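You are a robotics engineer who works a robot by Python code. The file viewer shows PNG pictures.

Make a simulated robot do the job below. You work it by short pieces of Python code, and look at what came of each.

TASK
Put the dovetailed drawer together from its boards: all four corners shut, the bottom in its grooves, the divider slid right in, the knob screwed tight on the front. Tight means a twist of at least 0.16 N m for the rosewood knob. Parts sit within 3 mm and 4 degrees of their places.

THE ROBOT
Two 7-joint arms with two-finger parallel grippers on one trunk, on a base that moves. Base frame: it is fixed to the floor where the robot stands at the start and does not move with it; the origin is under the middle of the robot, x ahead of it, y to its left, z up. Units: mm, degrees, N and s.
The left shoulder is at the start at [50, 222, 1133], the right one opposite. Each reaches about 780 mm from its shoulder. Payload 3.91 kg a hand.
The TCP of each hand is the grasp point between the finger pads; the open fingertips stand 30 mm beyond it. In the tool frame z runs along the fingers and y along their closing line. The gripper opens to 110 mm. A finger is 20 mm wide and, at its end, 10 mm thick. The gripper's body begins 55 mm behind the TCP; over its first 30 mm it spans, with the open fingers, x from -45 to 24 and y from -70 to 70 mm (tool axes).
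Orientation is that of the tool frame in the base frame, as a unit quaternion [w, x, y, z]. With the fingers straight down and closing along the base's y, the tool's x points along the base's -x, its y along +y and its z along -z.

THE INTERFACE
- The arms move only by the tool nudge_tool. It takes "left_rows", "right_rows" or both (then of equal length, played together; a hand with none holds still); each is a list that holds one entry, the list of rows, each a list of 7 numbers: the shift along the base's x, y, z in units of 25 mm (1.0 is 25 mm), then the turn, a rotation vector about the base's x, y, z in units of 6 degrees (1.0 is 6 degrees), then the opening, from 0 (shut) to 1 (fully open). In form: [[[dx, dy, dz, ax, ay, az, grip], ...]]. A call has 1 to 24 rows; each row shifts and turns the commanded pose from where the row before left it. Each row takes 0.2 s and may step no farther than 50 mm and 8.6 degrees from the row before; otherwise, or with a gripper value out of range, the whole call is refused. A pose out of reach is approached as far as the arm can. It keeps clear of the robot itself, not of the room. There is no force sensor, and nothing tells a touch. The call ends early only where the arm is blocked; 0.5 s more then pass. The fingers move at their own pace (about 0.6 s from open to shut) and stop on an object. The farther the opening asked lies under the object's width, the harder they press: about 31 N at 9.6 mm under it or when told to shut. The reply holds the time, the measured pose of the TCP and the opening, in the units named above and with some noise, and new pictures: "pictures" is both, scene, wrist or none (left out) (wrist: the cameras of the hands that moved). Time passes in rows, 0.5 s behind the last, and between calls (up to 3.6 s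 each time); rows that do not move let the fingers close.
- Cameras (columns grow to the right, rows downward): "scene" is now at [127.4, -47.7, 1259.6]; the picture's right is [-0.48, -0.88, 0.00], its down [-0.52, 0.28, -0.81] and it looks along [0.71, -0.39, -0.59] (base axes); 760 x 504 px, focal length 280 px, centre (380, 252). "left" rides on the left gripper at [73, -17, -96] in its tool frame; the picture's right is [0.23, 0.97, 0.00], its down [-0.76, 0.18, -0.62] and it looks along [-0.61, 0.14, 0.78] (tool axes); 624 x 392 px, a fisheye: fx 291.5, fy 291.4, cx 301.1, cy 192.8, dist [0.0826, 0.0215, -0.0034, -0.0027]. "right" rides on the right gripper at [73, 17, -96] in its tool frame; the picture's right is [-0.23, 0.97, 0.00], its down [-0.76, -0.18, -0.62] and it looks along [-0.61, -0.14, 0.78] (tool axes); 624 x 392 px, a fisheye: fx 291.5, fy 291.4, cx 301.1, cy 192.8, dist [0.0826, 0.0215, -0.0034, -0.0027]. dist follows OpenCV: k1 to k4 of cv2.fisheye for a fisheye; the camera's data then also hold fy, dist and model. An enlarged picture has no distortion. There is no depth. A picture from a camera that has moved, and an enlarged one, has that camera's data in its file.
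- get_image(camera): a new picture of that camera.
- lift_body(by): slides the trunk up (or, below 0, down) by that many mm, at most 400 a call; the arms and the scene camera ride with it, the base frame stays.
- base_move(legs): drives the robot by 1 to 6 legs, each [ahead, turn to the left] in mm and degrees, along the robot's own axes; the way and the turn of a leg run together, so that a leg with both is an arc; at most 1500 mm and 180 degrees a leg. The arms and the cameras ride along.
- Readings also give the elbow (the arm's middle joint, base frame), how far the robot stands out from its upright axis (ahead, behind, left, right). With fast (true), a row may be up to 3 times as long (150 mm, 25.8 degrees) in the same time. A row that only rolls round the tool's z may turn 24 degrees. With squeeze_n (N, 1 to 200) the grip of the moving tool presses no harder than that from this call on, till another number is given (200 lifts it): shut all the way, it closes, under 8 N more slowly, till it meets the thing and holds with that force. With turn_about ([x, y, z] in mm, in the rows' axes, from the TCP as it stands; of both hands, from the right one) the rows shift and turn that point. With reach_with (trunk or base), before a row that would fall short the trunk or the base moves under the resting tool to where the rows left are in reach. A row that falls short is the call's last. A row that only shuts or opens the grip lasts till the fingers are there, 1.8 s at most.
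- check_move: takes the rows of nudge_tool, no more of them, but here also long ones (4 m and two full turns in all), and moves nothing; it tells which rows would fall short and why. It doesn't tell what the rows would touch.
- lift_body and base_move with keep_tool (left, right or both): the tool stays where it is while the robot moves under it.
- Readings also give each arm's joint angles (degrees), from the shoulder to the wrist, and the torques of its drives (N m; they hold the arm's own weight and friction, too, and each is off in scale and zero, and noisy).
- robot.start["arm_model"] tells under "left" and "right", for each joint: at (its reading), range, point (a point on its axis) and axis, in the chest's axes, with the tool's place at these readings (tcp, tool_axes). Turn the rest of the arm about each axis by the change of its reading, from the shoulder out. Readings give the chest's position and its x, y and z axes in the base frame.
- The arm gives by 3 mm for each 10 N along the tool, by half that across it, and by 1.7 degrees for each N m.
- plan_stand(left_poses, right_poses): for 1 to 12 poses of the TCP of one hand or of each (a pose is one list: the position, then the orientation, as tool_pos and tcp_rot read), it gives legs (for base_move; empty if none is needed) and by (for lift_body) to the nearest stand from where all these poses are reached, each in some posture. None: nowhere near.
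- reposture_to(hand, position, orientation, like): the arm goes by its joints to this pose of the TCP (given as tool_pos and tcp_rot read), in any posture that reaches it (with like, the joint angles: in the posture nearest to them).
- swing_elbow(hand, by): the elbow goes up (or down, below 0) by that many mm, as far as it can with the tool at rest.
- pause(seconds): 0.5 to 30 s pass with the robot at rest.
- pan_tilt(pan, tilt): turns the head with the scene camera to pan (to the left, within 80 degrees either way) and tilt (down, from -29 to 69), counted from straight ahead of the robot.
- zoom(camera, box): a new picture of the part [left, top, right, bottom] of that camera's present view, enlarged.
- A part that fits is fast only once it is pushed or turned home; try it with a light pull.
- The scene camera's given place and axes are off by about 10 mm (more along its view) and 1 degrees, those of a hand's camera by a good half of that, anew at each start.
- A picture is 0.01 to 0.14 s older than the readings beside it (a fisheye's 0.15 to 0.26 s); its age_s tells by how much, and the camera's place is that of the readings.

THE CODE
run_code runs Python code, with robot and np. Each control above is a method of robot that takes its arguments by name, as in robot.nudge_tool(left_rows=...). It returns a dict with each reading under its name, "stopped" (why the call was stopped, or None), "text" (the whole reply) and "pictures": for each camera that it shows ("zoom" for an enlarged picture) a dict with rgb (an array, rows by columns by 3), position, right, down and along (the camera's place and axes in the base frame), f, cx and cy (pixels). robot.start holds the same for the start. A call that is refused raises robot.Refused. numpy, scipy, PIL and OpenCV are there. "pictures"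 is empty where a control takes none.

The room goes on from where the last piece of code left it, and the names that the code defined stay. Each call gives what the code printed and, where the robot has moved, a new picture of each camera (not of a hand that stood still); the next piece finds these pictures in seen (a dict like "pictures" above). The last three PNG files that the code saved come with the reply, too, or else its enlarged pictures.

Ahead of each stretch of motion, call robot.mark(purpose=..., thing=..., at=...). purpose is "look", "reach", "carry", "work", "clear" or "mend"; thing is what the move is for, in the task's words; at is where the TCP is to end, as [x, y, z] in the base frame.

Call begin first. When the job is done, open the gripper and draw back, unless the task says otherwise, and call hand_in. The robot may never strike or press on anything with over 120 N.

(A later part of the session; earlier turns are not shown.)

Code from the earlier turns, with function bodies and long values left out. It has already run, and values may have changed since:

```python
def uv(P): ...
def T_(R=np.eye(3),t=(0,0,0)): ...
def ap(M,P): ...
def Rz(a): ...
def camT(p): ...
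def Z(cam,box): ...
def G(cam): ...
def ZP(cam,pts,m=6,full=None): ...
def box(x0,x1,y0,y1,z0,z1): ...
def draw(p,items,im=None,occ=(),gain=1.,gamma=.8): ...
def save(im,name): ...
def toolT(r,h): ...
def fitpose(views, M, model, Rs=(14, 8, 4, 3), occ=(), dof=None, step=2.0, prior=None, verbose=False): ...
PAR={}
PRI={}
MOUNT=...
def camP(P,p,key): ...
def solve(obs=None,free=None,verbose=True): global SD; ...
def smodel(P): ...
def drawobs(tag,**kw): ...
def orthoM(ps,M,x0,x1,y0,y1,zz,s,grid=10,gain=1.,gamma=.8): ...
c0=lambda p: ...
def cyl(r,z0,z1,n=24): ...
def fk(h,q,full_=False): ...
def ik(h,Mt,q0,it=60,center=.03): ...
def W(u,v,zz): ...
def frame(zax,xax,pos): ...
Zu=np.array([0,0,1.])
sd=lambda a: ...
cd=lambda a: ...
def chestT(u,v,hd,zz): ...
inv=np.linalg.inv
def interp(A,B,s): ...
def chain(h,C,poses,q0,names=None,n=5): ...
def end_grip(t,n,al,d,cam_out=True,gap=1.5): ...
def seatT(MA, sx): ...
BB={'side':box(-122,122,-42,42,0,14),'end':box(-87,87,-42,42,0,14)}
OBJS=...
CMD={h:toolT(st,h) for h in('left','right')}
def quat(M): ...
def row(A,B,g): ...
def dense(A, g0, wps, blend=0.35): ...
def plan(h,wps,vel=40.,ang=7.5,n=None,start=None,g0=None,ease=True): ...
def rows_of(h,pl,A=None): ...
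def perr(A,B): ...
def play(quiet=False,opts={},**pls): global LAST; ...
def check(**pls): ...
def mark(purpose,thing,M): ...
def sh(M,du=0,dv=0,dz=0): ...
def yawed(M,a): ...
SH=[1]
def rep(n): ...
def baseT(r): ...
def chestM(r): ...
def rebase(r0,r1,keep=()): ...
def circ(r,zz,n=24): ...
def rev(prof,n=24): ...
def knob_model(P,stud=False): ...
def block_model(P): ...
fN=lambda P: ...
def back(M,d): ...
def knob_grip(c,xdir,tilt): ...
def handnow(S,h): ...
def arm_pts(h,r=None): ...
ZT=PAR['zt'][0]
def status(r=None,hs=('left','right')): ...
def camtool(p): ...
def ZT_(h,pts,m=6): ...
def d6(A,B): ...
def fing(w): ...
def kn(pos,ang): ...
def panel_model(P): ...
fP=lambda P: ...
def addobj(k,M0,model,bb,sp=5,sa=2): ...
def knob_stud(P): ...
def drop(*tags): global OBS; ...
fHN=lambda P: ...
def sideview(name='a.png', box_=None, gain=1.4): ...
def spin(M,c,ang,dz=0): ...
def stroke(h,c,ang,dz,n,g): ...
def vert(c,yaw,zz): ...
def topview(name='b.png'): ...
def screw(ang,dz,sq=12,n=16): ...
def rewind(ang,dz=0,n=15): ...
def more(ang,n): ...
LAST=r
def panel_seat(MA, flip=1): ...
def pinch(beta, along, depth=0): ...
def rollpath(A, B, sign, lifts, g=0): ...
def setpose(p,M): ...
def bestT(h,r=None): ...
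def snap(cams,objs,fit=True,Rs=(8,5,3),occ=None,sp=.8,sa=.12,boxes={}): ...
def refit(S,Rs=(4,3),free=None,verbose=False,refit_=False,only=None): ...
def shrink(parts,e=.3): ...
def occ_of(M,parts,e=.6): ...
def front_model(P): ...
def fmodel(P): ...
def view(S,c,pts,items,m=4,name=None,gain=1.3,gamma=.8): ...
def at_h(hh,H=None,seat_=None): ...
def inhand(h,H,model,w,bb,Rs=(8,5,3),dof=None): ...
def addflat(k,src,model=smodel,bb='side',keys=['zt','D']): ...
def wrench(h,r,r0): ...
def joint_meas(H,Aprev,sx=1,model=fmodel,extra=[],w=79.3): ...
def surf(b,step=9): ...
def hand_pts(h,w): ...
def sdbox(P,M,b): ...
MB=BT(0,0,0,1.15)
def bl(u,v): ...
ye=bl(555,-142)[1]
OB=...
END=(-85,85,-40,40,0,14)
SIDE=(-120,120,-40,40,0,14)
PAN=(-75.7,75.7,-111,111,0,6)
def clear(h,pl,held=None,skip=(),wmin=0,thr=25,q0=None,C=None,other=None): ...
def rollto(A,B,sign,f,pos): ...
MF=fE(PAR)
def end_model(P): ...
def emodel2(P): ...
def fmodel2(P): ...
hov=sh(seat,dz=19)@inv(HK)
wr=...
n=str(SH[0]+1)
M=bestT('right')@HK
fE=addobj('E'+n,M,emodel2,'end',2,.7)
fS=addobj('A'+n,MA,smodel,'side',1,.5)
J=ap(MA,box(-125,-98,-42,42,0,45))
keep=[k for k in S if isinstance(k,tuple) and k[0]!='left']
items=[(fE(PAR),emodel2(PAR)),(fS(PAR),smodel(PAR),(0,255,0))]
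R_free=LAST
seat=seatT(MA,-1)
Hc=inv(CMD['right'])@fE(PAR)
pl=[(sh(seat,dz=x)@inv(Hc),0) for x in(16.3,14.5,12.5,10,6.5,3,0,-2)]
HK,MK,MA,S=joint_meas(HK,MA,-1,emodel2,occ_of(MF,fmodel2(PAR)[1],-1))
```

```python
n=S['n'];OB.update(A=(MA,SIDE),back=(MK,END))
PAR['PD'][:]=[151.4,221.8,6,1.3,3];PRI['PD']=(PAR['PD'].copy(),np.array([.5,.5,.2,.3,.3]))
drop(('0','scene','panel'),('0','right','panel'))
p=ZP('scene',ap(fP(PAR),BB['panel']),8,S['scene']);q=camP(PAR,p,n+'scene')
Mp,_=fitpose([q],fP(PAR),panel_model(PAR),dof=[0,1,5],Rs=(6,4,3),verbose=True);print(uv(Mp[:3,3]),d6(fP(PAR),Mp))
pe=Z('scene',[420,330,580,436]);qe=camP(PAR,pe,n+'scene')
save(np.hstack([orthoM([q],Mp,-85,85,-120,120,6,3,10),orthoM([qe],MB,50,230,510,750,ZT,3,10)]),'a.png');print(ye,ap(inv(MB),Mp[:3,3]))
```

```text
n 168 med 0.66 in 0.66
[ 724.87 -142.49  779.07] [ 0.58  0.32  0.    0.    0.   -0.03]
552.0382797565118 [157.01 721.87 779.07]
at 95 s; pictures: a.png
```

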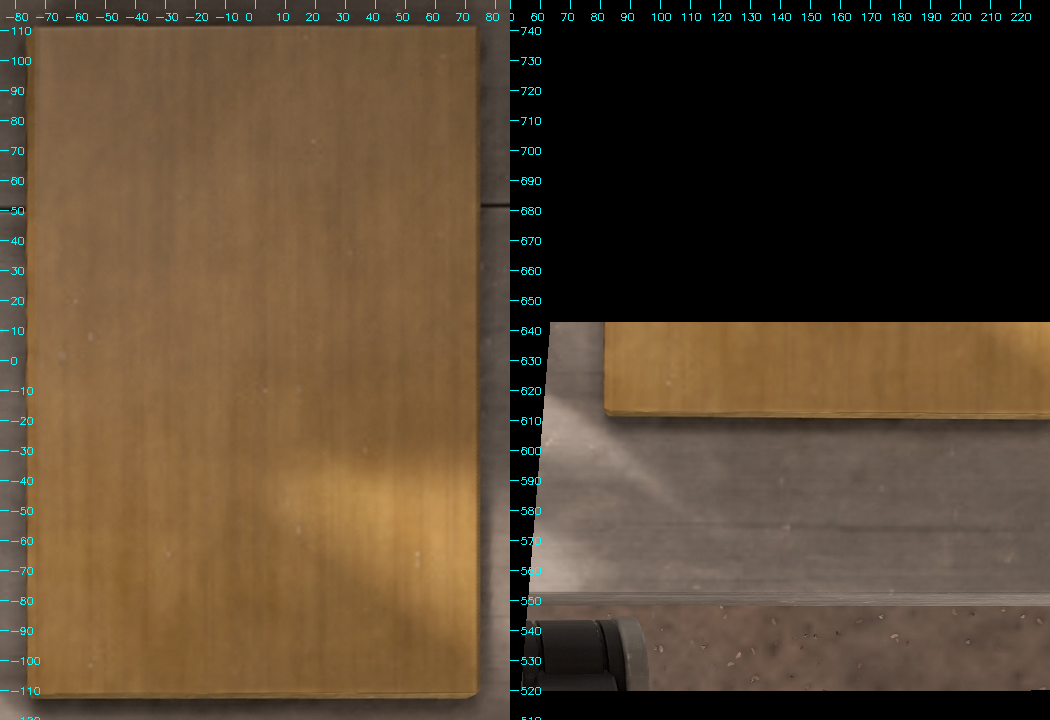

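```python
CMD['right']=handnow(S,'right')@np.eye(4);CMD['right']=sh(CMD['right'],dz=-1.8)  # the aim lies this far under the resting hand
OB['panel']=(Mp,PAN)
A=CMD['right']
yb=Mp[:3,1];xb=Mp[:3,0]
hook=frame(-Zu,yb,ap(Mp,[0,111+10+7,0])+Zu*(30+2))
pre=sh(hook,dz=14)
def mixrot(A,B,f,pos):
    M=interp(A,B,f);M[:3,3]=pos;return M
wr=[(back(A,50),100),(mixrot(A,pre,.2,W(748,150,1030)),100),(mixrot(A,pre,.6,W(770,-75,1025)),90),(mixrot(A,pre,.95,W(815,-140,865)),80),(pre,80)]
pl=[(A,100)]+plan('right',wr,vel=42,ang=8,g0=100)
clear('right',pl[1:],wmin=80,q0=LAST['right_joint angles'],thr=40);check(right=pl)
drag=plan('right',[(hook,80),(T_(t=-yb*149)@hook,80)],start=pre,g0=80);
```

```text
right 16 rows; ik err 0.0 end q [ 86.  37. -94.  93. -93.  84.  57.] {('finger', 'back'): (np.float64(10.1), 0), ('finger', 'panel'): (np.float64(12.2), 15), ('finger', 'bench'): (np.float64(16.0), 15), ('finger', 'lefthand'): (np.float64(18.2), 0), ('cam', 'sill'): (np.float64(27.7), 13)}
every row is in reach
at 95 s; pictures: scene
```

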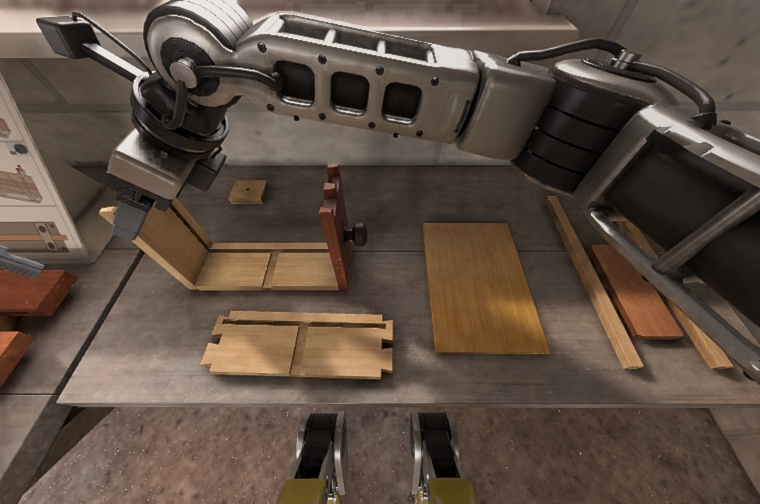

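```python
mark('reach','bottom',pre)
play(right=pl)
n=str(SH[0]+1)
fKs=addobj('K'+n,MK,emodel2,'end',2,1.5);fFs=addobj('F'+n,MF,fmodel2,'end',2,1.5);fS=addobj('A'+n,MA,smodel,'side',2,1.);PRI['A'+n]=(np.zeros(6),np.array([2,2,.3,.2,.2,1]))
occ=occ_of(MK,emodel2(PAR)[1],1.2)+occ_of(MA,smodel(PAR)[1],1.2)+occ_of(MF,fmodel2(PAR)[1],1.2)
S=snap(['scene','right'],{'scene':['A'+n,'B','K'+n,'F'+n,'knob','panel'],'right':['panel','F'+n,'B']},occ=occ,Rs=(14,8,5,3))
for it in range(3): refit(S,free=['K'+n,'F'+n,'A'+n,n+'scene',n+'right'],refit_=it==0)
rep(n);MA,MK,MF=fS(PAR),fKs(PAR),fFs(PAR);print('back vs seat',d6(seatT(MA,-1),MK),'front vs seat',d6(seatT(MA,1),MF))
print('true-CMD',*perr(handnow(S,'right'),CMD['right']))
save(drawobs((n,'right','panel')),'a.png')
```

```text
right cmd [ 852.87 -140.93  825.07] err [ 0.31 -1.48  0.43] [ 0.   0.  -0.1] fk [-0.73 -1.82  0.28] [-0.07 -0.02 -0.06] grip 79.8 
   q [82.8, 37.2, -89.6, 93.0, -96.0, 86.4, 56.9] tau [13.79, -1.04, 6.68, 0.79, 0.1, 0.13, -0.01] elbow [ 679. -373. 1035.]
t 99.2 chest [ 373.4     3.68 1066.8 ] stopped None
few ('16', 'right', 'B')
few ('16', 'right', 'F16')
few ('16', 'right', 'B')
few ('16', 'right', 'B')
few ('16', 'right', 'B')
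('16', 'scene', 'A16') 301 med 0.24 in 0.94
('16', 'scene', 'B') 434 med 0.26 in 0.99
('16', 'scene', 'K16') 197 med 0.15 in 0.91
('16', 'scene', 'F16') 276 med 0.38 in 0.88
('16', 'scene', 'knob') 137 med 0.44 in 0.8
('16', 'scene', 'panel') 164 med 0.51 in 0.72
('16', 'right', 'panel') 30 med 0.58 in 1.0
('16', 'right', 'F16') 29 med 0.71 in 0.59
back vs seat [ 0.06 -0.03 -0.38 -0.09  0.08  0.21] front vs seat [ 1.01 -1.31 -0.63  0.13  0.19 -0.92]
true-CMD [ 1.23 -1.09  1.82] [ 0.02  0.05 -0.18]
at 99 s; pictures: scene, right, a.png
```

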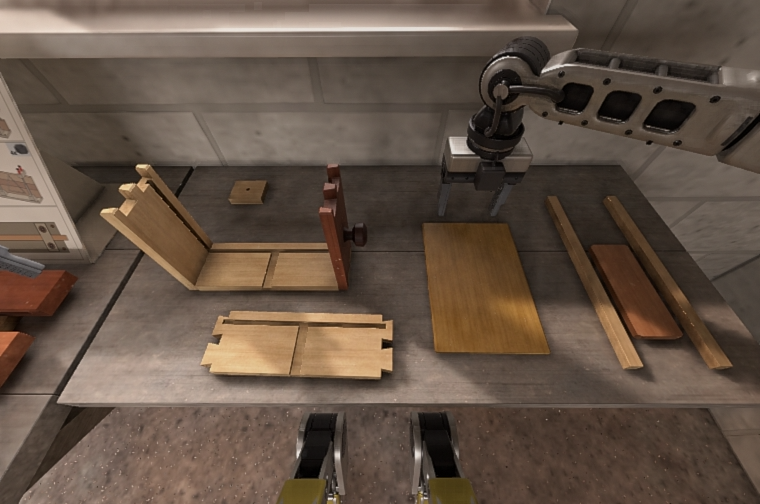

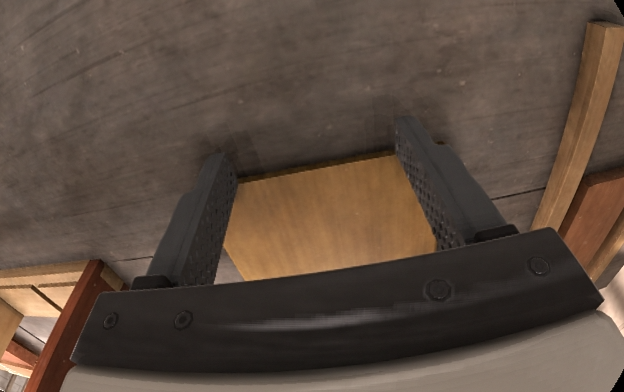

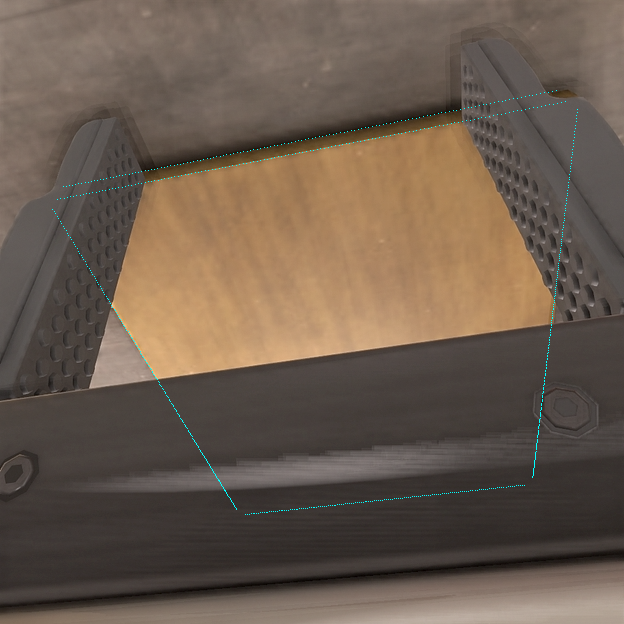

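```python
CMD['right']=sh(CMD['right'],.5,-1.4,1.0)
hook=frame(-Zu,yb,ap(Mp,[0,111+10+6,0])+Zu*(30+1.6))
end=T_(t=-yb*(142+6))@hook
pl=plan('right',[(hook,80)],n=2)+[(T_(t=-yb*d)@hook,80) for d in(5,14,30,50,70,90,110,127,140,148)]
mark('work','bottom',end)
play(right=pl)
n=str(SH[0]+1)
fP2=addobj('P'+n,T_(t=-yb*142)@Mp,panel_model,'panel',5,2);PRI['P'+n]=(np.zeros(6),np.array([5,5,.3,.2,.2,3]))
S=snap(['scene'],{'scene':['B','knob','P'+n]},Rs=(14,8,5,3))
for it in range(3): refit(S,free=['P'+n,n+'scene'],refit_=it==0)
rep(n);Mp2=fP2(PAR);print(PAR['P'+n],ap(inv(MB)@Mp2,[[75.7,-111,0],[0,0,0]]));save(drawobs((n,'scene','P'+n)),'a.png')
```

```text
right cmd [ 703.88 -142.75  810.67] err [3.   1.13 0.93] [ 0.13 -0.56 -0.1 ] fk [ 2.27 -0.06  1.77] [-0.01 -0.55 -0.09] grip 79.9 
   q [79.0, 48.9, -92.6, 128.2, -103.0, 85.9, 80.9] tau [8.17, -0.51, 3.99, 3.97, 1.62, 0.37, 0.11] elbow [ 641. -424. 1026.]
t 102.0 chest [ 374.07    2.44 1068.1 ] stopped None
('17', 'scene', 'B') 435 med 0.2 in 0.99
('17', 'scene', 'knob') 131 med 0.42 in 0.84
('17', 'scene', 'P17') 118 med 0.69 in 0.81
[-0.4   0.14 -0.27  0.03  0.15 -0.22] [[229.89 468.14 778.55]
 [155.49 580.02 778.8 ]]
at 102 s; pictures: scene, right, a.png
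```

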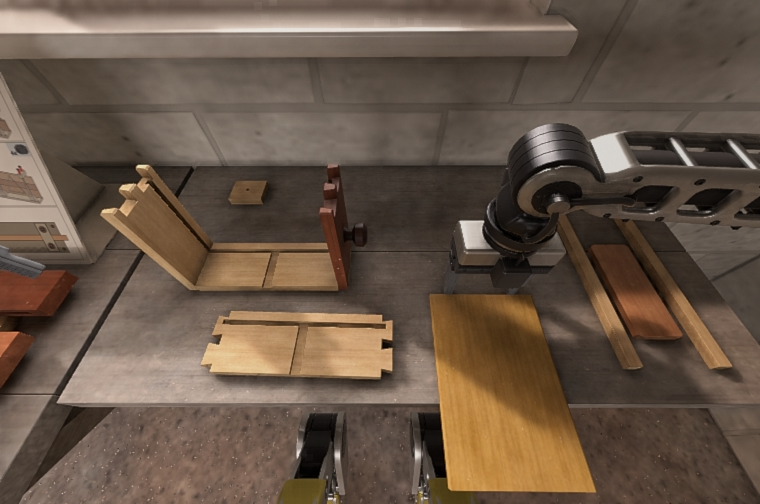

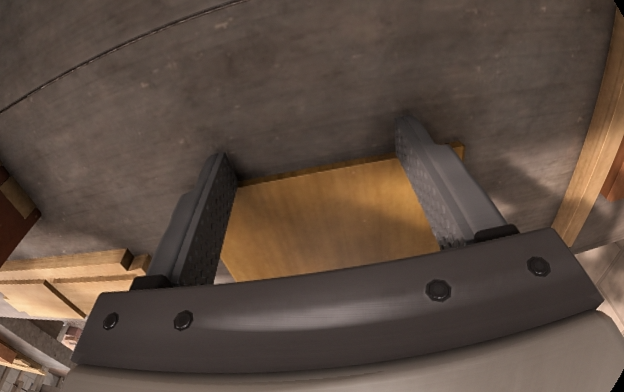

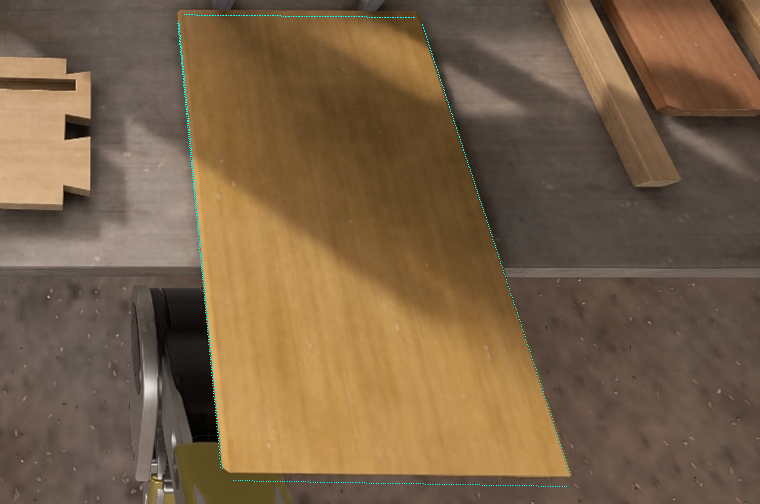

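```python
PAR['P'+n][1]+=3.2
for it in range(3): refit(S,free=['P'+n,n+'scene'],refit_=False,Rs=(3,))
rep(n);Mp2=fP2(PAR);print(PAR['P'+n],ap(inv(MB)@Mp2,[[75.7,-111,0],[0,0,0]]));save(drawobs((n,'scene','P'+n)),'a.png')
Mp2[2,3]=ZT;Mp2[:3,:3]=Rz(np.degrees(np.arctan2(Mp2[1,0],Mp2[0,0])))
OB['panel']=(Mp2,PAN)
BETA=40
def pinchR(beta,along,depth=0):
    return frame([-cd(beta),sd(beta),0],[sd(beta),cd(beta),0],[75.7-depth,-along,3])
gP=pinchR(BETA,68,1);gPw=Mp2@gP;preP=back(gPw,48)
A=CMD['right']
mid=mixrot(A,preP,.3,W(690,-240,890))
pl1=plan('right',[(sh(A,4,0,25),80),(mid,70)],vel=35,ang=8)
q=clear('right',pl1,thr=30)
C2=sh(chestM(LAST),-124)
mid2=sh(mid,-124)
pl2=plan('right',[(mixrot(mid2,preP,.85,preP[:3,3]+W(-5,-20,40)),50),(preP,40)],vel=35,ang=8,start=mid2,g0=70)
q=clear('right',pl2+plan('right',[(gPw,40)],start=preP,g0=40),q0=q,C=C2,thr=40)
Mt,pts,axs=fk('right',q,True);print('elbow',uv(ap(C2,pts[3])),'wrist',uv(ap(C2,pts[5])))
# then the carry with the trunk raised
C3=sh(C2,dz=114);HP=inv(gP)
pseat=[panel_seat(MA,f)@T_(t=(0,0,3))@T_(Rz(180))@T_(t=(0,0,-3)) for f in(1,-1)]
for ps in pseat: print(uv((ps@gP)[:3,3]),uv((ps@gP)[:3,2]),uv((ps@gP)[:3,0]))
```

```text
('17', 'scene', 'B') 435 med 0.19 in 0.99
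('17', 'scene', 'knob') 131 med 0.37 in 0.83
('17', 'scene', 'P17') 139 med 0.5 in 0.9
[-0.64  3.28  0.    0.3   0.31 -0.1 ] [[229.9  471.44 778.08]
 [155.28 583.16 779.07]]
right 6 rows; ik err 0.0 end q [ 80.  93. -83. 138. -82.  62.  53.] {('finger', 'panel'): (np.float64(2.9), 0), ('finger', 'bench'): (np.float64(8.9), 0)}
right 13 rows; ik err 102.7 end q [ 129.  147. -147.  122.  -43.   49.  -22.] {('finger', 'bench'): (np.float64(10.5), 12), ('finger', 'panel'): (np.float64(15.4), 8), ('cam', 'bench'): (np.float64(25.7), 12), ('body', 'panel'): (np.float64(26.6), 12)}
elbow [ 132.18 -394.33  901.48] wrist [ 414.88 -429.61  854.26]
[766.68 108.23 937.21] [-0.01  0.64 -0.77] [-0.01  0.77  0.64]
[764.1  244.2  937.23] [ 0.01 -0.64 -0.77] [ 0.02 -0.77  0.64]
at 102 s; pictures: a.png
```

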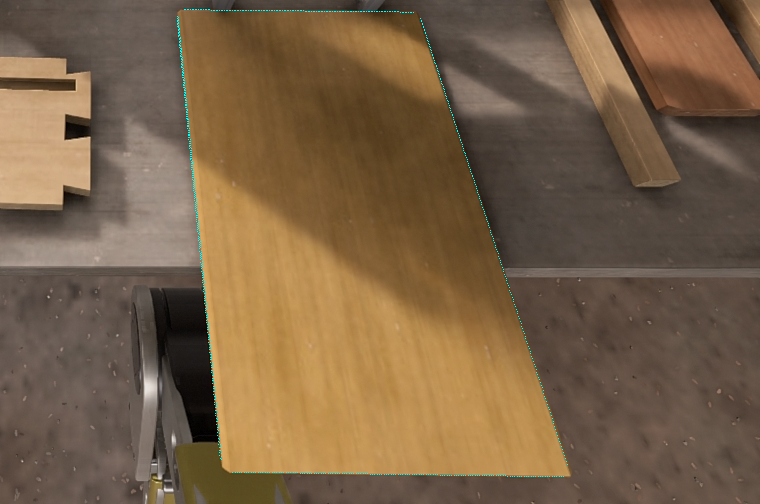

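```python
up1=sh(A,5,-8,40)
mark('clear','bottom',up1)
play(right=plan('right',[(sh(A,4,0,15),80),(up1,70)],n=3),quiet=True)
r0=LAST;mark('reach','bottom',preP)
LAST=robot.base_move(legs=[[-124,0]],keep_tool='right');print(LAST['stopped'],LAST['robot x, y, heading'])
Dm=baseT(LAST)@inv(baseT(r0));CMD['left']=Dm@CMD['left']
LAST=robot.lift_body(by=114,keep_tool='right');CMD['left']=sh(CMD['left'],dz=114);status()
```

```text
None [232.2, -106.5, -23.1]
left cmd [ 475.41  368.3  1049.  ] err [-5.16  1.83 -0.8 ] [-0.06 -0.25  0.43] fk [-3.47  0.72 -0.54] [-0.04 -0.16  0.45] grip 99.3 
   q [95.8, 113.9, -87.1, 126.4, -57.8, 90.5, -75.1] tau [0.28, -1.53, 7.16, -0.29, 0.69, -0.02, -0.05] elbow [ 185.  504. 1170.]
right cmd [ 708.88 -150.75  850.67] err [ 0.03  2.25 -0.67] [ 0.05 -0.22  0.04] fk [ 0.58 -0.22 -0.34] [-0.14 -0.23 -0.02] grip 69.6 
   q [73.9, 37.4, -94.3, 93.0, -104.1, 76.8, 58.6] tau [14.22, -0.16, 6.63, 1.97, 0.09, 0.16, 0.05] elbow [ 549. -377. 1112.]
t 108.5 chest [ 250.47   -1.24 1181.1 ] stopped None
at 109 s; pictures: scene, right, left
```

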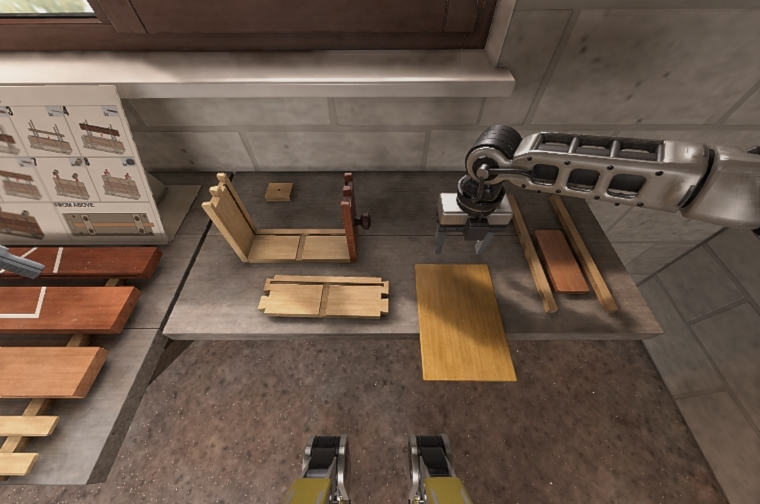

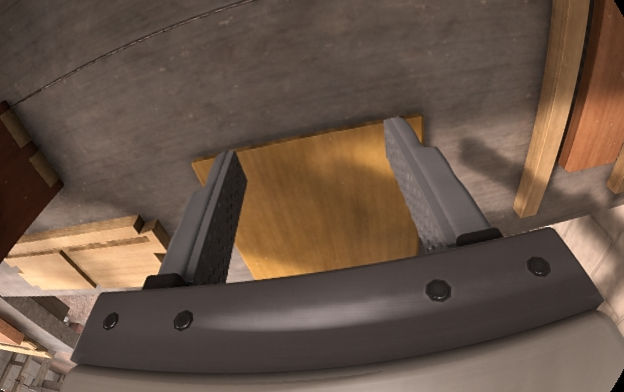

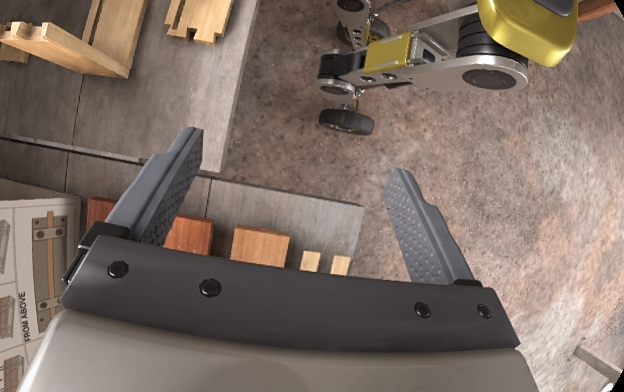

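```python
CMD['left']=bestT('left');OB['lefthand']=(CMD['left'],(-45,90,-70,70,-130,30))
A=CMD['right']
wr=[(mixrot(A,preP,.45,W(585,-235,865)),55),(mixrot(A,preP,.92,preP[:3,3]+W(-3,-22,22)),42),(preP,40)]
pl2=plan('right',wr,vel=35,ang=8)
plg=plan('right',[(gPw,34)],start=preP,g0=40)
q=clear('right',pl2+plg,thr=40);check(right=pl2+plg)
Mt,pts,axs=fk('right',q,True);C=chestM(LAST);print('elbow',uv(ap(C,pts[3])),'wrist',uv(ap(C,pts[5])))
PS=pseat[0];hovP=sh(PS,dz=151+6+8)@gP  # lower edge 8 mm over the pins? adjust below
print('panel low edge at seat',uv(ap(PS,[-75.7,0,3])))
hovP=sh(PS,dz=(170-8)+6)@gP
print('rot',perr(hovP,gPw))
def carryP(G,hovP):
    return [(sh(G,0,0,25),0),(mixrot(G,hovP,.2,W(520,-215,900)),0),(mixrot(G,hovP,.6,W(590,-130,1060)),0),(mixrot(G,hovP,.93,W(720,40,1135)),0),(sh(hovP,-2,-5,18),0),(hovP,0)]
pl3=plan('right',carryP(gPw,hovP),vel=36,ang=8,start=gPw,g0=0)
q3=clear('right',pl3,held=(HP,PAN),skip=['panel'],wmin=6,q0=q,thr=40)
q4=clear('right',plan('right',[(PS@gP,0)],start=hovP,g0=0),skip=['panel'],wmin=30,q0=q3,thr=40)
```

```text
right 17 rows; ik err 0.0 end q [  17.   65.  -96.   92.   49.   63. -102.] {('finger', 'bench'): (np.float64(10.5), 16), ('finger', 'panel'): (np.float64(14.0), 16), ('body', 'panel'): (np.float64(24.7), 16), ('cam', 'bench'): (np.float64(25.7), 16)}
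every row is in reach
elbow [ 353.08 -482.02 1042.44] wrist [ 398.36 -365.78  782.  ]
panel low edge at seat [765.02 176.23 786.82]
rot (array([247.73, 327.17, 323.16]), array([-68.21, -70.26,  69.7 ]))
right 20 rows; ik err 0.0 end q [ 91.   9. -77.  66. -73.  69. -35.] {('held', 'front'): (np.float64(4.7), 19), ('held', 'back'): (np.float64(5.6), 19), ('finger', 'bench'): (np.float64(12.1), 0), ('held', 'bench'): (np.float64(16.0), 0), ('cam', 'bench'): (np.float64(26.5), 1)}
right 6 rows; ik err 0.0 end q [ 74.   9. -83.  64. -79.  56. -44.] {('body', 'front'): (np.float64(9.8), 5), ('finger', 'front'): (np.float64(12.0), 5)}
at 109 s; pictures: scene
```

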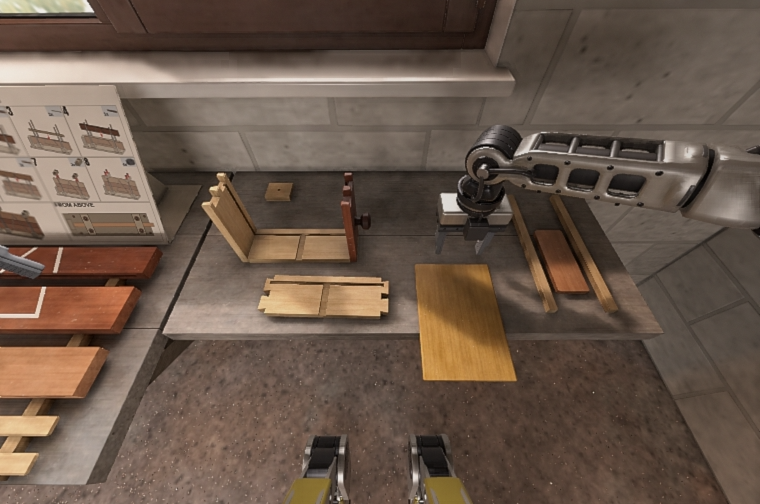

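```python
def qpath(h,pl,q=None):
    q=LAST[h+'_joint angles'] if q is None else q
    for M,g in pl:
        q,ep,er,pts=ik(h,inv(chestM(LAST))@M,q,it=15,center=.003);print(q.round(0),end=' | ')
    print();return q
qq=qpath('right',pl2);qpath('right',plg+pl3,qq)
mark('reach','bottom',preP)
play(right=pl2)
n=str(SH[0]+1)
fP3=addobj('P'+n,Mp2,panel_model,'panel',2,1);PRI['P'+n]=(np.zeros(6),np.array([2,2,.3,.2,.2,1]))
S=snap(['scene','right'],{'scene':['B','knob','P'+n],'right':['P'+n]},Rs=(12,8,5,3))
for it in range(3): refit(S,free=['P'+n,n+'scene',n+'right'],refit_=it==0)
rep(n);print(PAR['P'+n],PAR[n+'scene']);print('true-CMD',*perr(handnow(S,'right'),CMD['right']))
save(drawobs((n,'right','P'+n)),'a.png')
```

```text
[  73.   42.  -93.   97. -104.   74.   60.] | [  70.   51.  -92.  106. -105.   67.   61.] | [  67.   60.  -90.  113. -106.   58.   61.] | [  62.   69.  -89.  118. -105.   48.   59.] | [  58.   77.  -89.  122. -102.   37.   55.] | [ 53.  83. -91. 124. -94.  25.  45.] | [ 47.  88. -93. 123. -68.  14.  16.] | [ 38.  89. -91. 121.  -4.  13. -50.] | [ 32.  89. -93. 117.  28.  23. -83.] | [ 27.  86. -96. 111.  38.  36. -93.] | [ 22.  83. -98. 105.  42.  49. -98.] | [  18.   77.  -99.   98.   44.   62. -100.] | [  15.   71.  -98.   93.   46.   68. -100.] | [  13.   68.  -97.   90.   47.   70. -100.] | 
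[  14.   67.  -96.   91.   47.   67. -101.] | [  15.   66.  -94.   92.   48.   64. -101.] | [  15.   65.  -93.   92.   48.   62. -101.] | [  15.   68.  -92.   97.   48.   61. -102.] | [  17.   74.  -91.  104.   44.   57. -104.] | [  20.   80.  -90.  110.   39.   52. -104.] | [  23.   85.  -88.  116.   33.   48. -102.] | [ 27.  88. -85. 121.  26.  42. -98.] | [ 31.  90. -81. 125.  17.  37. -91.] | [ 35.  91. -77. 128.   5.  33. -79.] | [ 39.  90. -71. 130. -11.  31. -63.] | [ 45.  86. -66. 131. -28.  32. -45.] | [ 52.  80. -64. 130. -43.  37. -29.] | [ 60.  72. -63. 127. -54.  43. -19.] | [ 67.  63. -64. 122. -61.  49. -13.] | [ 72.  54. -65. 117. -66.  54. -11.] | [ 77.  46. -67. 110. -68.  58. -12.] | [ 82.  38. -68. 102. -70.  63. -15.] | [ 86.  30. -69.  93. -72.  67. -19.] | [ 89.  22. -71.  84. -73.  70. -24.] | [ 90.  14. -73.  74. -74.  71. -30.] | [ 90.   9. -74.  67. -74.  71. -34.] | [ 90.   9. -74.  66. -75.  70. -34.] | 
right cmd [ 488.48 -256.04  782.05] err [ 0.51  1.72 -0.95] [ 0.27  0.21 -0.45] fk [ 0.84  0.62 -0.79] [ 0.29  0.12 -0.43] grip 40.7 
   q [15.9, 67.9, -100.3, 89.9, 48.3, 71.0, -101.0] tau [2.82, 6.11, 1.25, 3.23, -0.07, 1.09, -0.01] elbow [ 346. -487. 1056.]
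t 112.2 chest [ 250.38   -1.29 1181.  ] stopped None
('18', 'scene', 'B') 439 med 0.19 in 0.99
('18', 'scene', 'knob') 131 med 0.45 in 0.76
('18', 'scene', 'P18') 165 med 0.79 in 0.76
('18', 'right', 'P18') 32 med 0.35 in 0.72
[ 0.05  1.24 -0.17  0.18  0.4   0.09] [-0.91 -0.57 -0.79 -0.02  0.1  -0.05]
true-CMD [ 0.41  0.82 -2.1 ] [ 0.27  0.12 -0.44]
at 112 s; pictures: scene, right, a.png
```

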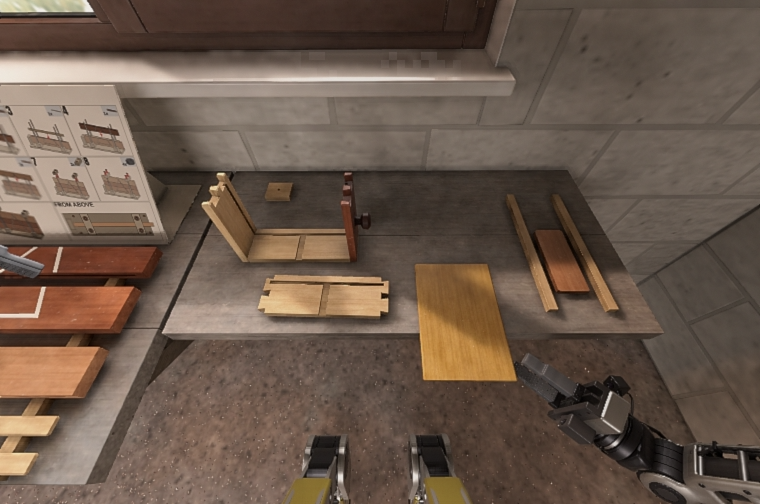

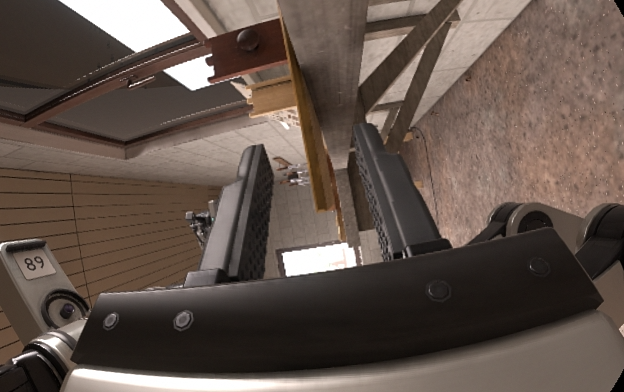

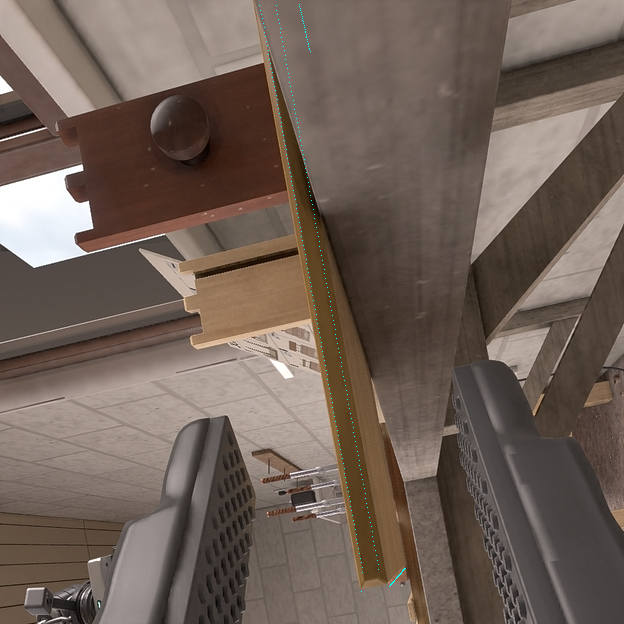

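```python
CMD['right']=interp(handnow(S,'right'),bestT('right'),.25)
Mp3=fP3(PAR);Mp3[2,3]=ZT;Mp3[:3,:3]=Rz(np.degrees(np.arctan2(Mp3[1,0],Mp3[0,0])))
gPw=Mp3@gP
mark('reach','bottom',gPw)
play(right=plan('right',[(gPw,26)],n=4)+[(gPw,0)],opts=dict(squeeze_n=200))
lift=sh(gPw,0,0,14)
mark('carry','bottom',lift)
play(right=plan('right',[(lift,0)],n=2))
```

```text
right cmd [ 520.3  -219.1   782.05] err [-1.52 -0.98  1.15] [-0.25 -0.05  0.41] fk [-0.86 -1.75  0.87] [-0.28  0.07  0.49] grip 5.5 
   q [20.9, 65.2, -100.7, 92.6, 50.3, 64.0, -102.2] tau [3.29, 4.41, 1.92, 2.85, -0.19, 1.24, 0.04] elbow [ 363. -483. 1043.]
t 114.2 chest [ 250.47   -1.24 1180.8 ] stopped None
right cmd [ 520.3  -219.1   796.05] err [-1.41 -0.27  1.15] [-0.55  0.15  0.41] fk [-1.64 -1.06  1.38] [-0.53  0.31  0.41] grip 5.5 
   q [21.2, 67.9, -100.2, 96.8, 50.5, 62.1, -103.0] tau [3.9, 4.97, 2.45, 3.95, -0.34, 1.61, -0.02] elbow [ 355. -489. 1057.]
t 115.1 chest [ 250.47   -1.24 1180.8 ] stopped None
at 115 s; pictures: scene, right
```

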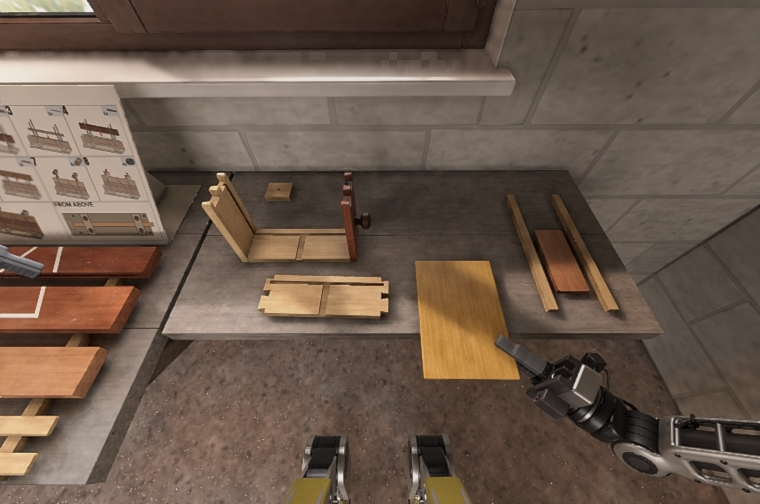

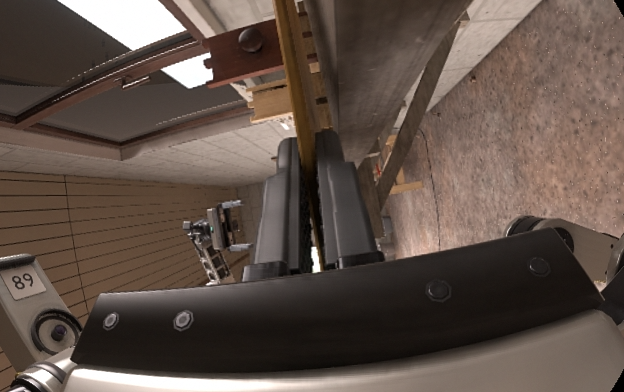

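```python
G0=CMD['right']
hovP=sh(PS,dz=(170-8)+10)@gP
wr=[(mixrot(G0,hovP,.05,G0[:3,3]+W(15,0,50)),0),(mixrot(G0,hovP,.3,W(585,-205,950)),0),(mixrot(G0,hovP,.65,W(660,-120,1085)),0),(mixrot(G0,hovP,.96,W(742,40,1138)),0),(sh(hovP,-2,-5,14),0),(hovP,0)]
pl3=plan('right',wr,vel=34,ang=7.5)
clear('right',pl3,held=(HP,PAN),skip=['panel'],wmin=6,thr=50);qpath('right',pl3[::2]);check(right=pl3)
```

```text
right 21 rows; ik err 0.0 end q [ 96.  10. -86.  66. -63.  64. -37.] {('held', 'front'): (np.float64(8.7), 20), ('held', 'back'): (np.float64(9.6), 20), ('finger', 'bench'): (np.float64(13.2), 0), ('cam', 'bench'): (np.float64(19.6), 1), ('held', 'bench'): (np.float64(20.1), 0), ('body', 'bench'): (np.float64(32.1), 2)}
[  22.   70.  -99.   99.   50.   61. -103.] | [  30.   79.  -97.  110.   41.   51. -101.] | [ 39.  85. -93. 115.  26.  42. -91.] | [ 49.  86. -87. 119.   6.  36. -73.] | [ 61.  82. -83. 120. -19.  36. -50.] | [ 73.  73. -81. 118. -37.  42. -32.] | [ 83.  60. -80. 111. -49.  49. -24.] | [ 90.  45. -81. 101. -56.  56. -24.] | [ 96.  30. -82.  87. -61.  63. -28.] | [ 97.  15. -84.  72. -63.  66. -34.] | [ 96.  10. -85.  66. -64.  65. -36.] | 
every row is in reach
at 115 s; pictures: scene
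```

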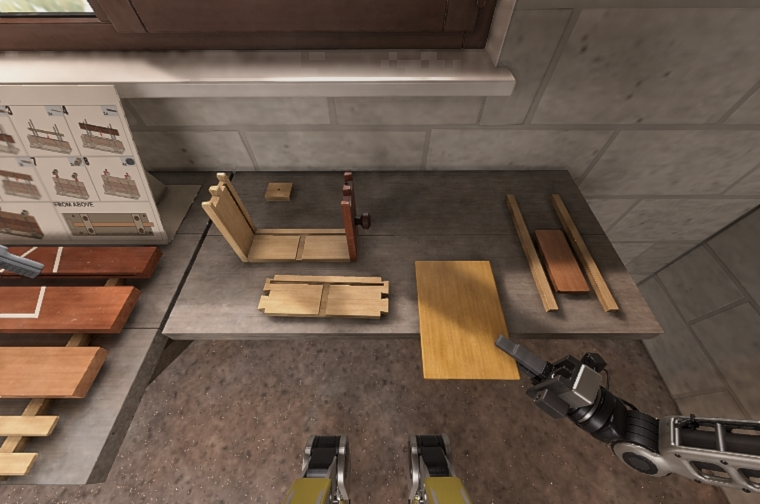

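```python
mark('carry','bottom',hovP)
play(right=pl3[:14])
n=str(SH[0]+1);M=bestT('right')@HP
fPh=addobj('P'+n,M,panel_model,'panel',3,2)
S=snap(['scene'],{'scene':['B','P'+n]},Rs=(14,8,5,3))
for it in range(2): refit(S,free=['P'+n,n+'scene'],refit_=it==0)
rep(n);print(PAR['P'+n]);save(drawobs((n,'scene','P'+n)),'a.png')
```

```text
right cmd [ 690.61  -60.28 1104.78] err [0.63 1.21 2.52] [ 0.02 -0.26 -0.28] fk [-0.09 -0.93  2.57] [ 0.02 -0.21 -0.2 ] grip 5.5 
   q [89.0, 52.7, -82.8, 106.0, -52.0, 51.6, -23.9] tau [13.3, -1.16, 7.73, 0.61, 0.71, -0.72, 0.04] elbow [ 509. -440. 1181.]
t 118.4 chest [ 249.25   -1.47 1181.7 ] stopped None
('19', 'scene', 'B') 441 med 0.16 in 0.98
('19', 'scene', 'P19') 98 med 0.47 in 0.94
[-0.97 -0.73 -6.1  -0.3   2.29 -0.03]
at 118 s; pictures: scene, right, a.png
```

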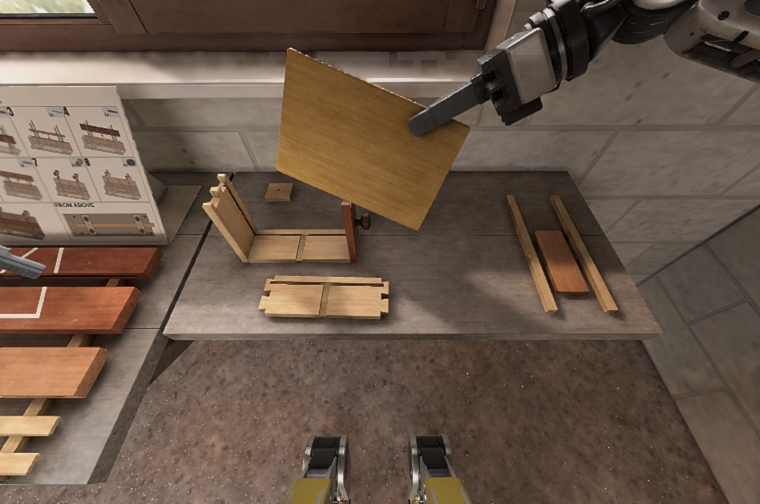

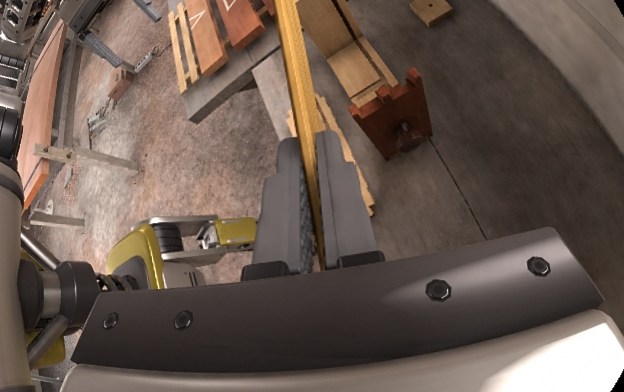

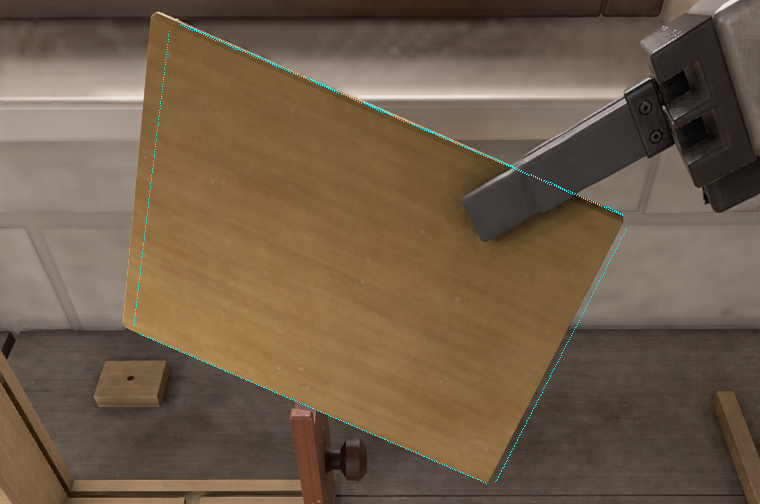

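```python
q=camP(PAR,S['scene','P'+n],n+'scene')
M2,_=fitpose([q],M@T_(t=(0,4,0)),panel_model(PAR),dof=[0,1,5],Rs=(12,8,5,3),occ=S['occ'],verbose=True);print(d6(M,M2))
HP=inv(bestT('right'))@M2
save(draw(q,[(M2,panel_model(PAR))]),'c.png')
CMD['right']=bestT('right')
hovP=sh(PS,dz=(170-8)+5)@inv(HP)
pl=plan('right',[(sh(hovP,-18,-60,24),0),(sh(hovP,-2,-5,16),0),(hovP,0)],vel=30,ang=7)
clear('right',pl,held=(HP,PAN),skip=['panel'],wmin=6,thr=50)
```

```text
n 137 med 0.32 in 0.82
[ 1.    3.25  0.    0.    0.   -0.22]
right 8 rows; ik err 0.0 end q [ 96.  10. -87.  66. -63.  64. -37.] {('held', 'front'): (np.float64(3.7), 7), ('held', 'back'): (np.float64(4.6), 7)}
at 118 s; pictures: c.png
```

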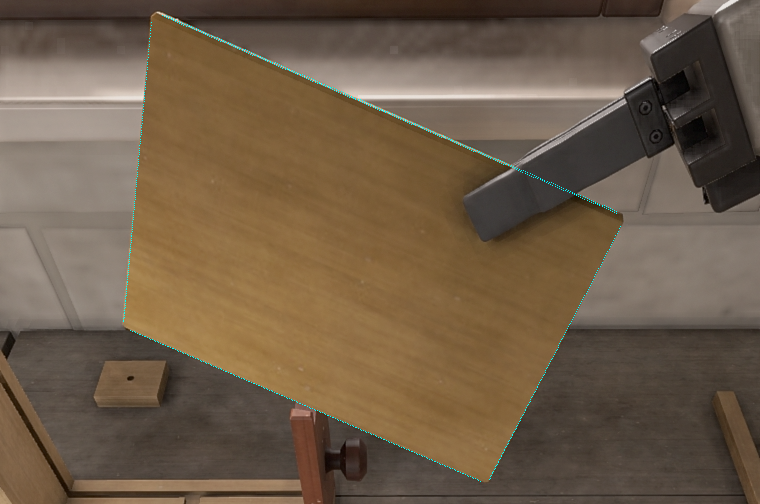

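```python
mark('carry','bottom',hovP)
play(right=pl)
def scene_fit(MP_,cams=('scene','right'),Rs=(10,6,4,3)):
    n=str(SH[0]+1)
    fk_=addobj('K'+n,MK,emodel2,'end',1,.7);ff=addobj('F'+n,MF,fmodel2,'end',1,.7);fa=addobj('A'+n,MA,smodel,'side',1,1.);PRI['A'+n]=(np.zeros(6),np.array([1,1,.2,.1,.1,.5]))
    fp=addobj('P'+n,MP_,panel_model,'panel',1.5,.5)
    occ=occ_of(MK,emodel2(PAR)[1],1.2)+occ_of(MA,smodel(PAR)[1],1.2)+occ_of(MF,fmodel2(PAR)[1],1.2)+occ_of(MP_,panel_model(PAR)[1],1.2)
    L_={'scene':['A'+n,'B','K'+n,'F'+n,'P'+n],'right':['A'+n,'B','K'+n,'F'+n,'P'+n],'left':['A'+n,'B','K'+n,'P'+n]}
    S=snap(cams,L_,occ=occ,Rs=Rs,sp=1.2)
    for it in range(3): refit(S,free=[x+n for x in 'KFAP']+[n+c for c in cams],refit_=it==0)
    rep(n);A_,K_,F_,P_=fa(PAR),fk_(PAR),ff(PAR),fp(PAR)
    print('A',PAR['A'+n],'back vs seat',d6(seatT(A_,-1),K_),'front vs seat',d6(seatT(A_,1),F_))
    return S,A_,K_,F_,P_
S,A_,K_,F_,P_=scene_fit(bestT('right')@HP)
def groove_report(A_,K_,F_,P_):
    lowR=ap(P_,[-75.7,-110.9,3]);lowL=ap(P_,[-75.7,110.9,3]);upR=ap(P_,[75.7,-110.9,3]);upL=ap(P_,[75.7,110.9,3])
    print('low corner in front frame (x up, y 24, z 9.1)',ap(inv(F_),lowR),' in back frame (x down)',ap(inv(K_),lowL))
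    print('in side frame',ap(inv(A_),[lowR,lowL,upR,upL]))
groove_report(A_,K_,F_,P_);print('P sd',SD['P'+S['n']])
items=[(P_,panel_model(PAR),(255,0,255)),(F_,fmodel2(PAR)),(K_,emodel2(PAR))]
JF=ap(F_,box(60,100,5,42,-2,30));JK=ap(K_,box(-100,-60,5,42,-2,30))
save(np.hstack([view(S,'scene',JK,items),view(S,'scene',JF,items)]),'a.png');save(np.hstack([view(S,'right',JK,items),view(S,'right',JF,items)]),'b.png')
```

```text
right cmd [ 766.73  105.26 1103.48] err [ 0.66  0.61 -0.28] [-0.12 -0.03  0.02] fk [ 0.44 -0.46 -0.51] [-0.2  -0.08 -0.09] grip 5.5 
   q [97.5, 10.6, -88.8, 66.6, -61.1, 62.6, -37.8] tau [16.5, -0.35, 7.19, -0.07, 0.52, -0.84, 0.04] elbow [ 599. -246. 1222.]
t 120.4 chest [ 249.7    -0.28 1182.  ] stopped None
few ('20', 'right', 'F20')
few ('20', 'right', 'F20')
few ('20', 'right', 'F20')
few ('20', 'right', 'F20')
('20', 'scene', 'A20') 310 med 0.21 in 0.95
('20', 'scene', 'B') 441 med 0.2 in 0.99
('20', 'scene', 'K20') 196 med 0.24 in 0.95
('20', 'scene', 'F20') 270 med 0.33 in 0.87
('20', 'scene', 'P20') 157 med 0.39 in 0.95
('20', 'right', 'A20') 55 med 0.26 in 0.76
('20', 'right', 'B') 265 med 0.3 in 0.98
('20', 'right', 'K20') 122 med 0.51 in 0.8
('20', 'right', 'P20') 28 med 0.79 in 0.75
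A [ 0.1  -0.11  0.13  0.01  0.03  0.17] back vs seat [-0.62 -0.03 -0.22 -0.07  0.08  0.16] front vs seat [ 1.2  -1.53 -0.51 -0.07  0.04 -0.6 ]
low corner in front frame (x up, y 24, z 9.1) [88.09 28.28  9.5 ]  in back frame (x down) [-88.69  25.6    9.43]
in side frame [[ 111.11   25.83  174.58]
 [-110.69   25.33  174.37]
 [ 110.97   26.65  325.98]
 [-110.83   26.15  325.77]]
P sd [0.24 0.25 0.29 0.07 0.09 0.08]
at 120 s; pictures: scene, right, a.png, b.png
```

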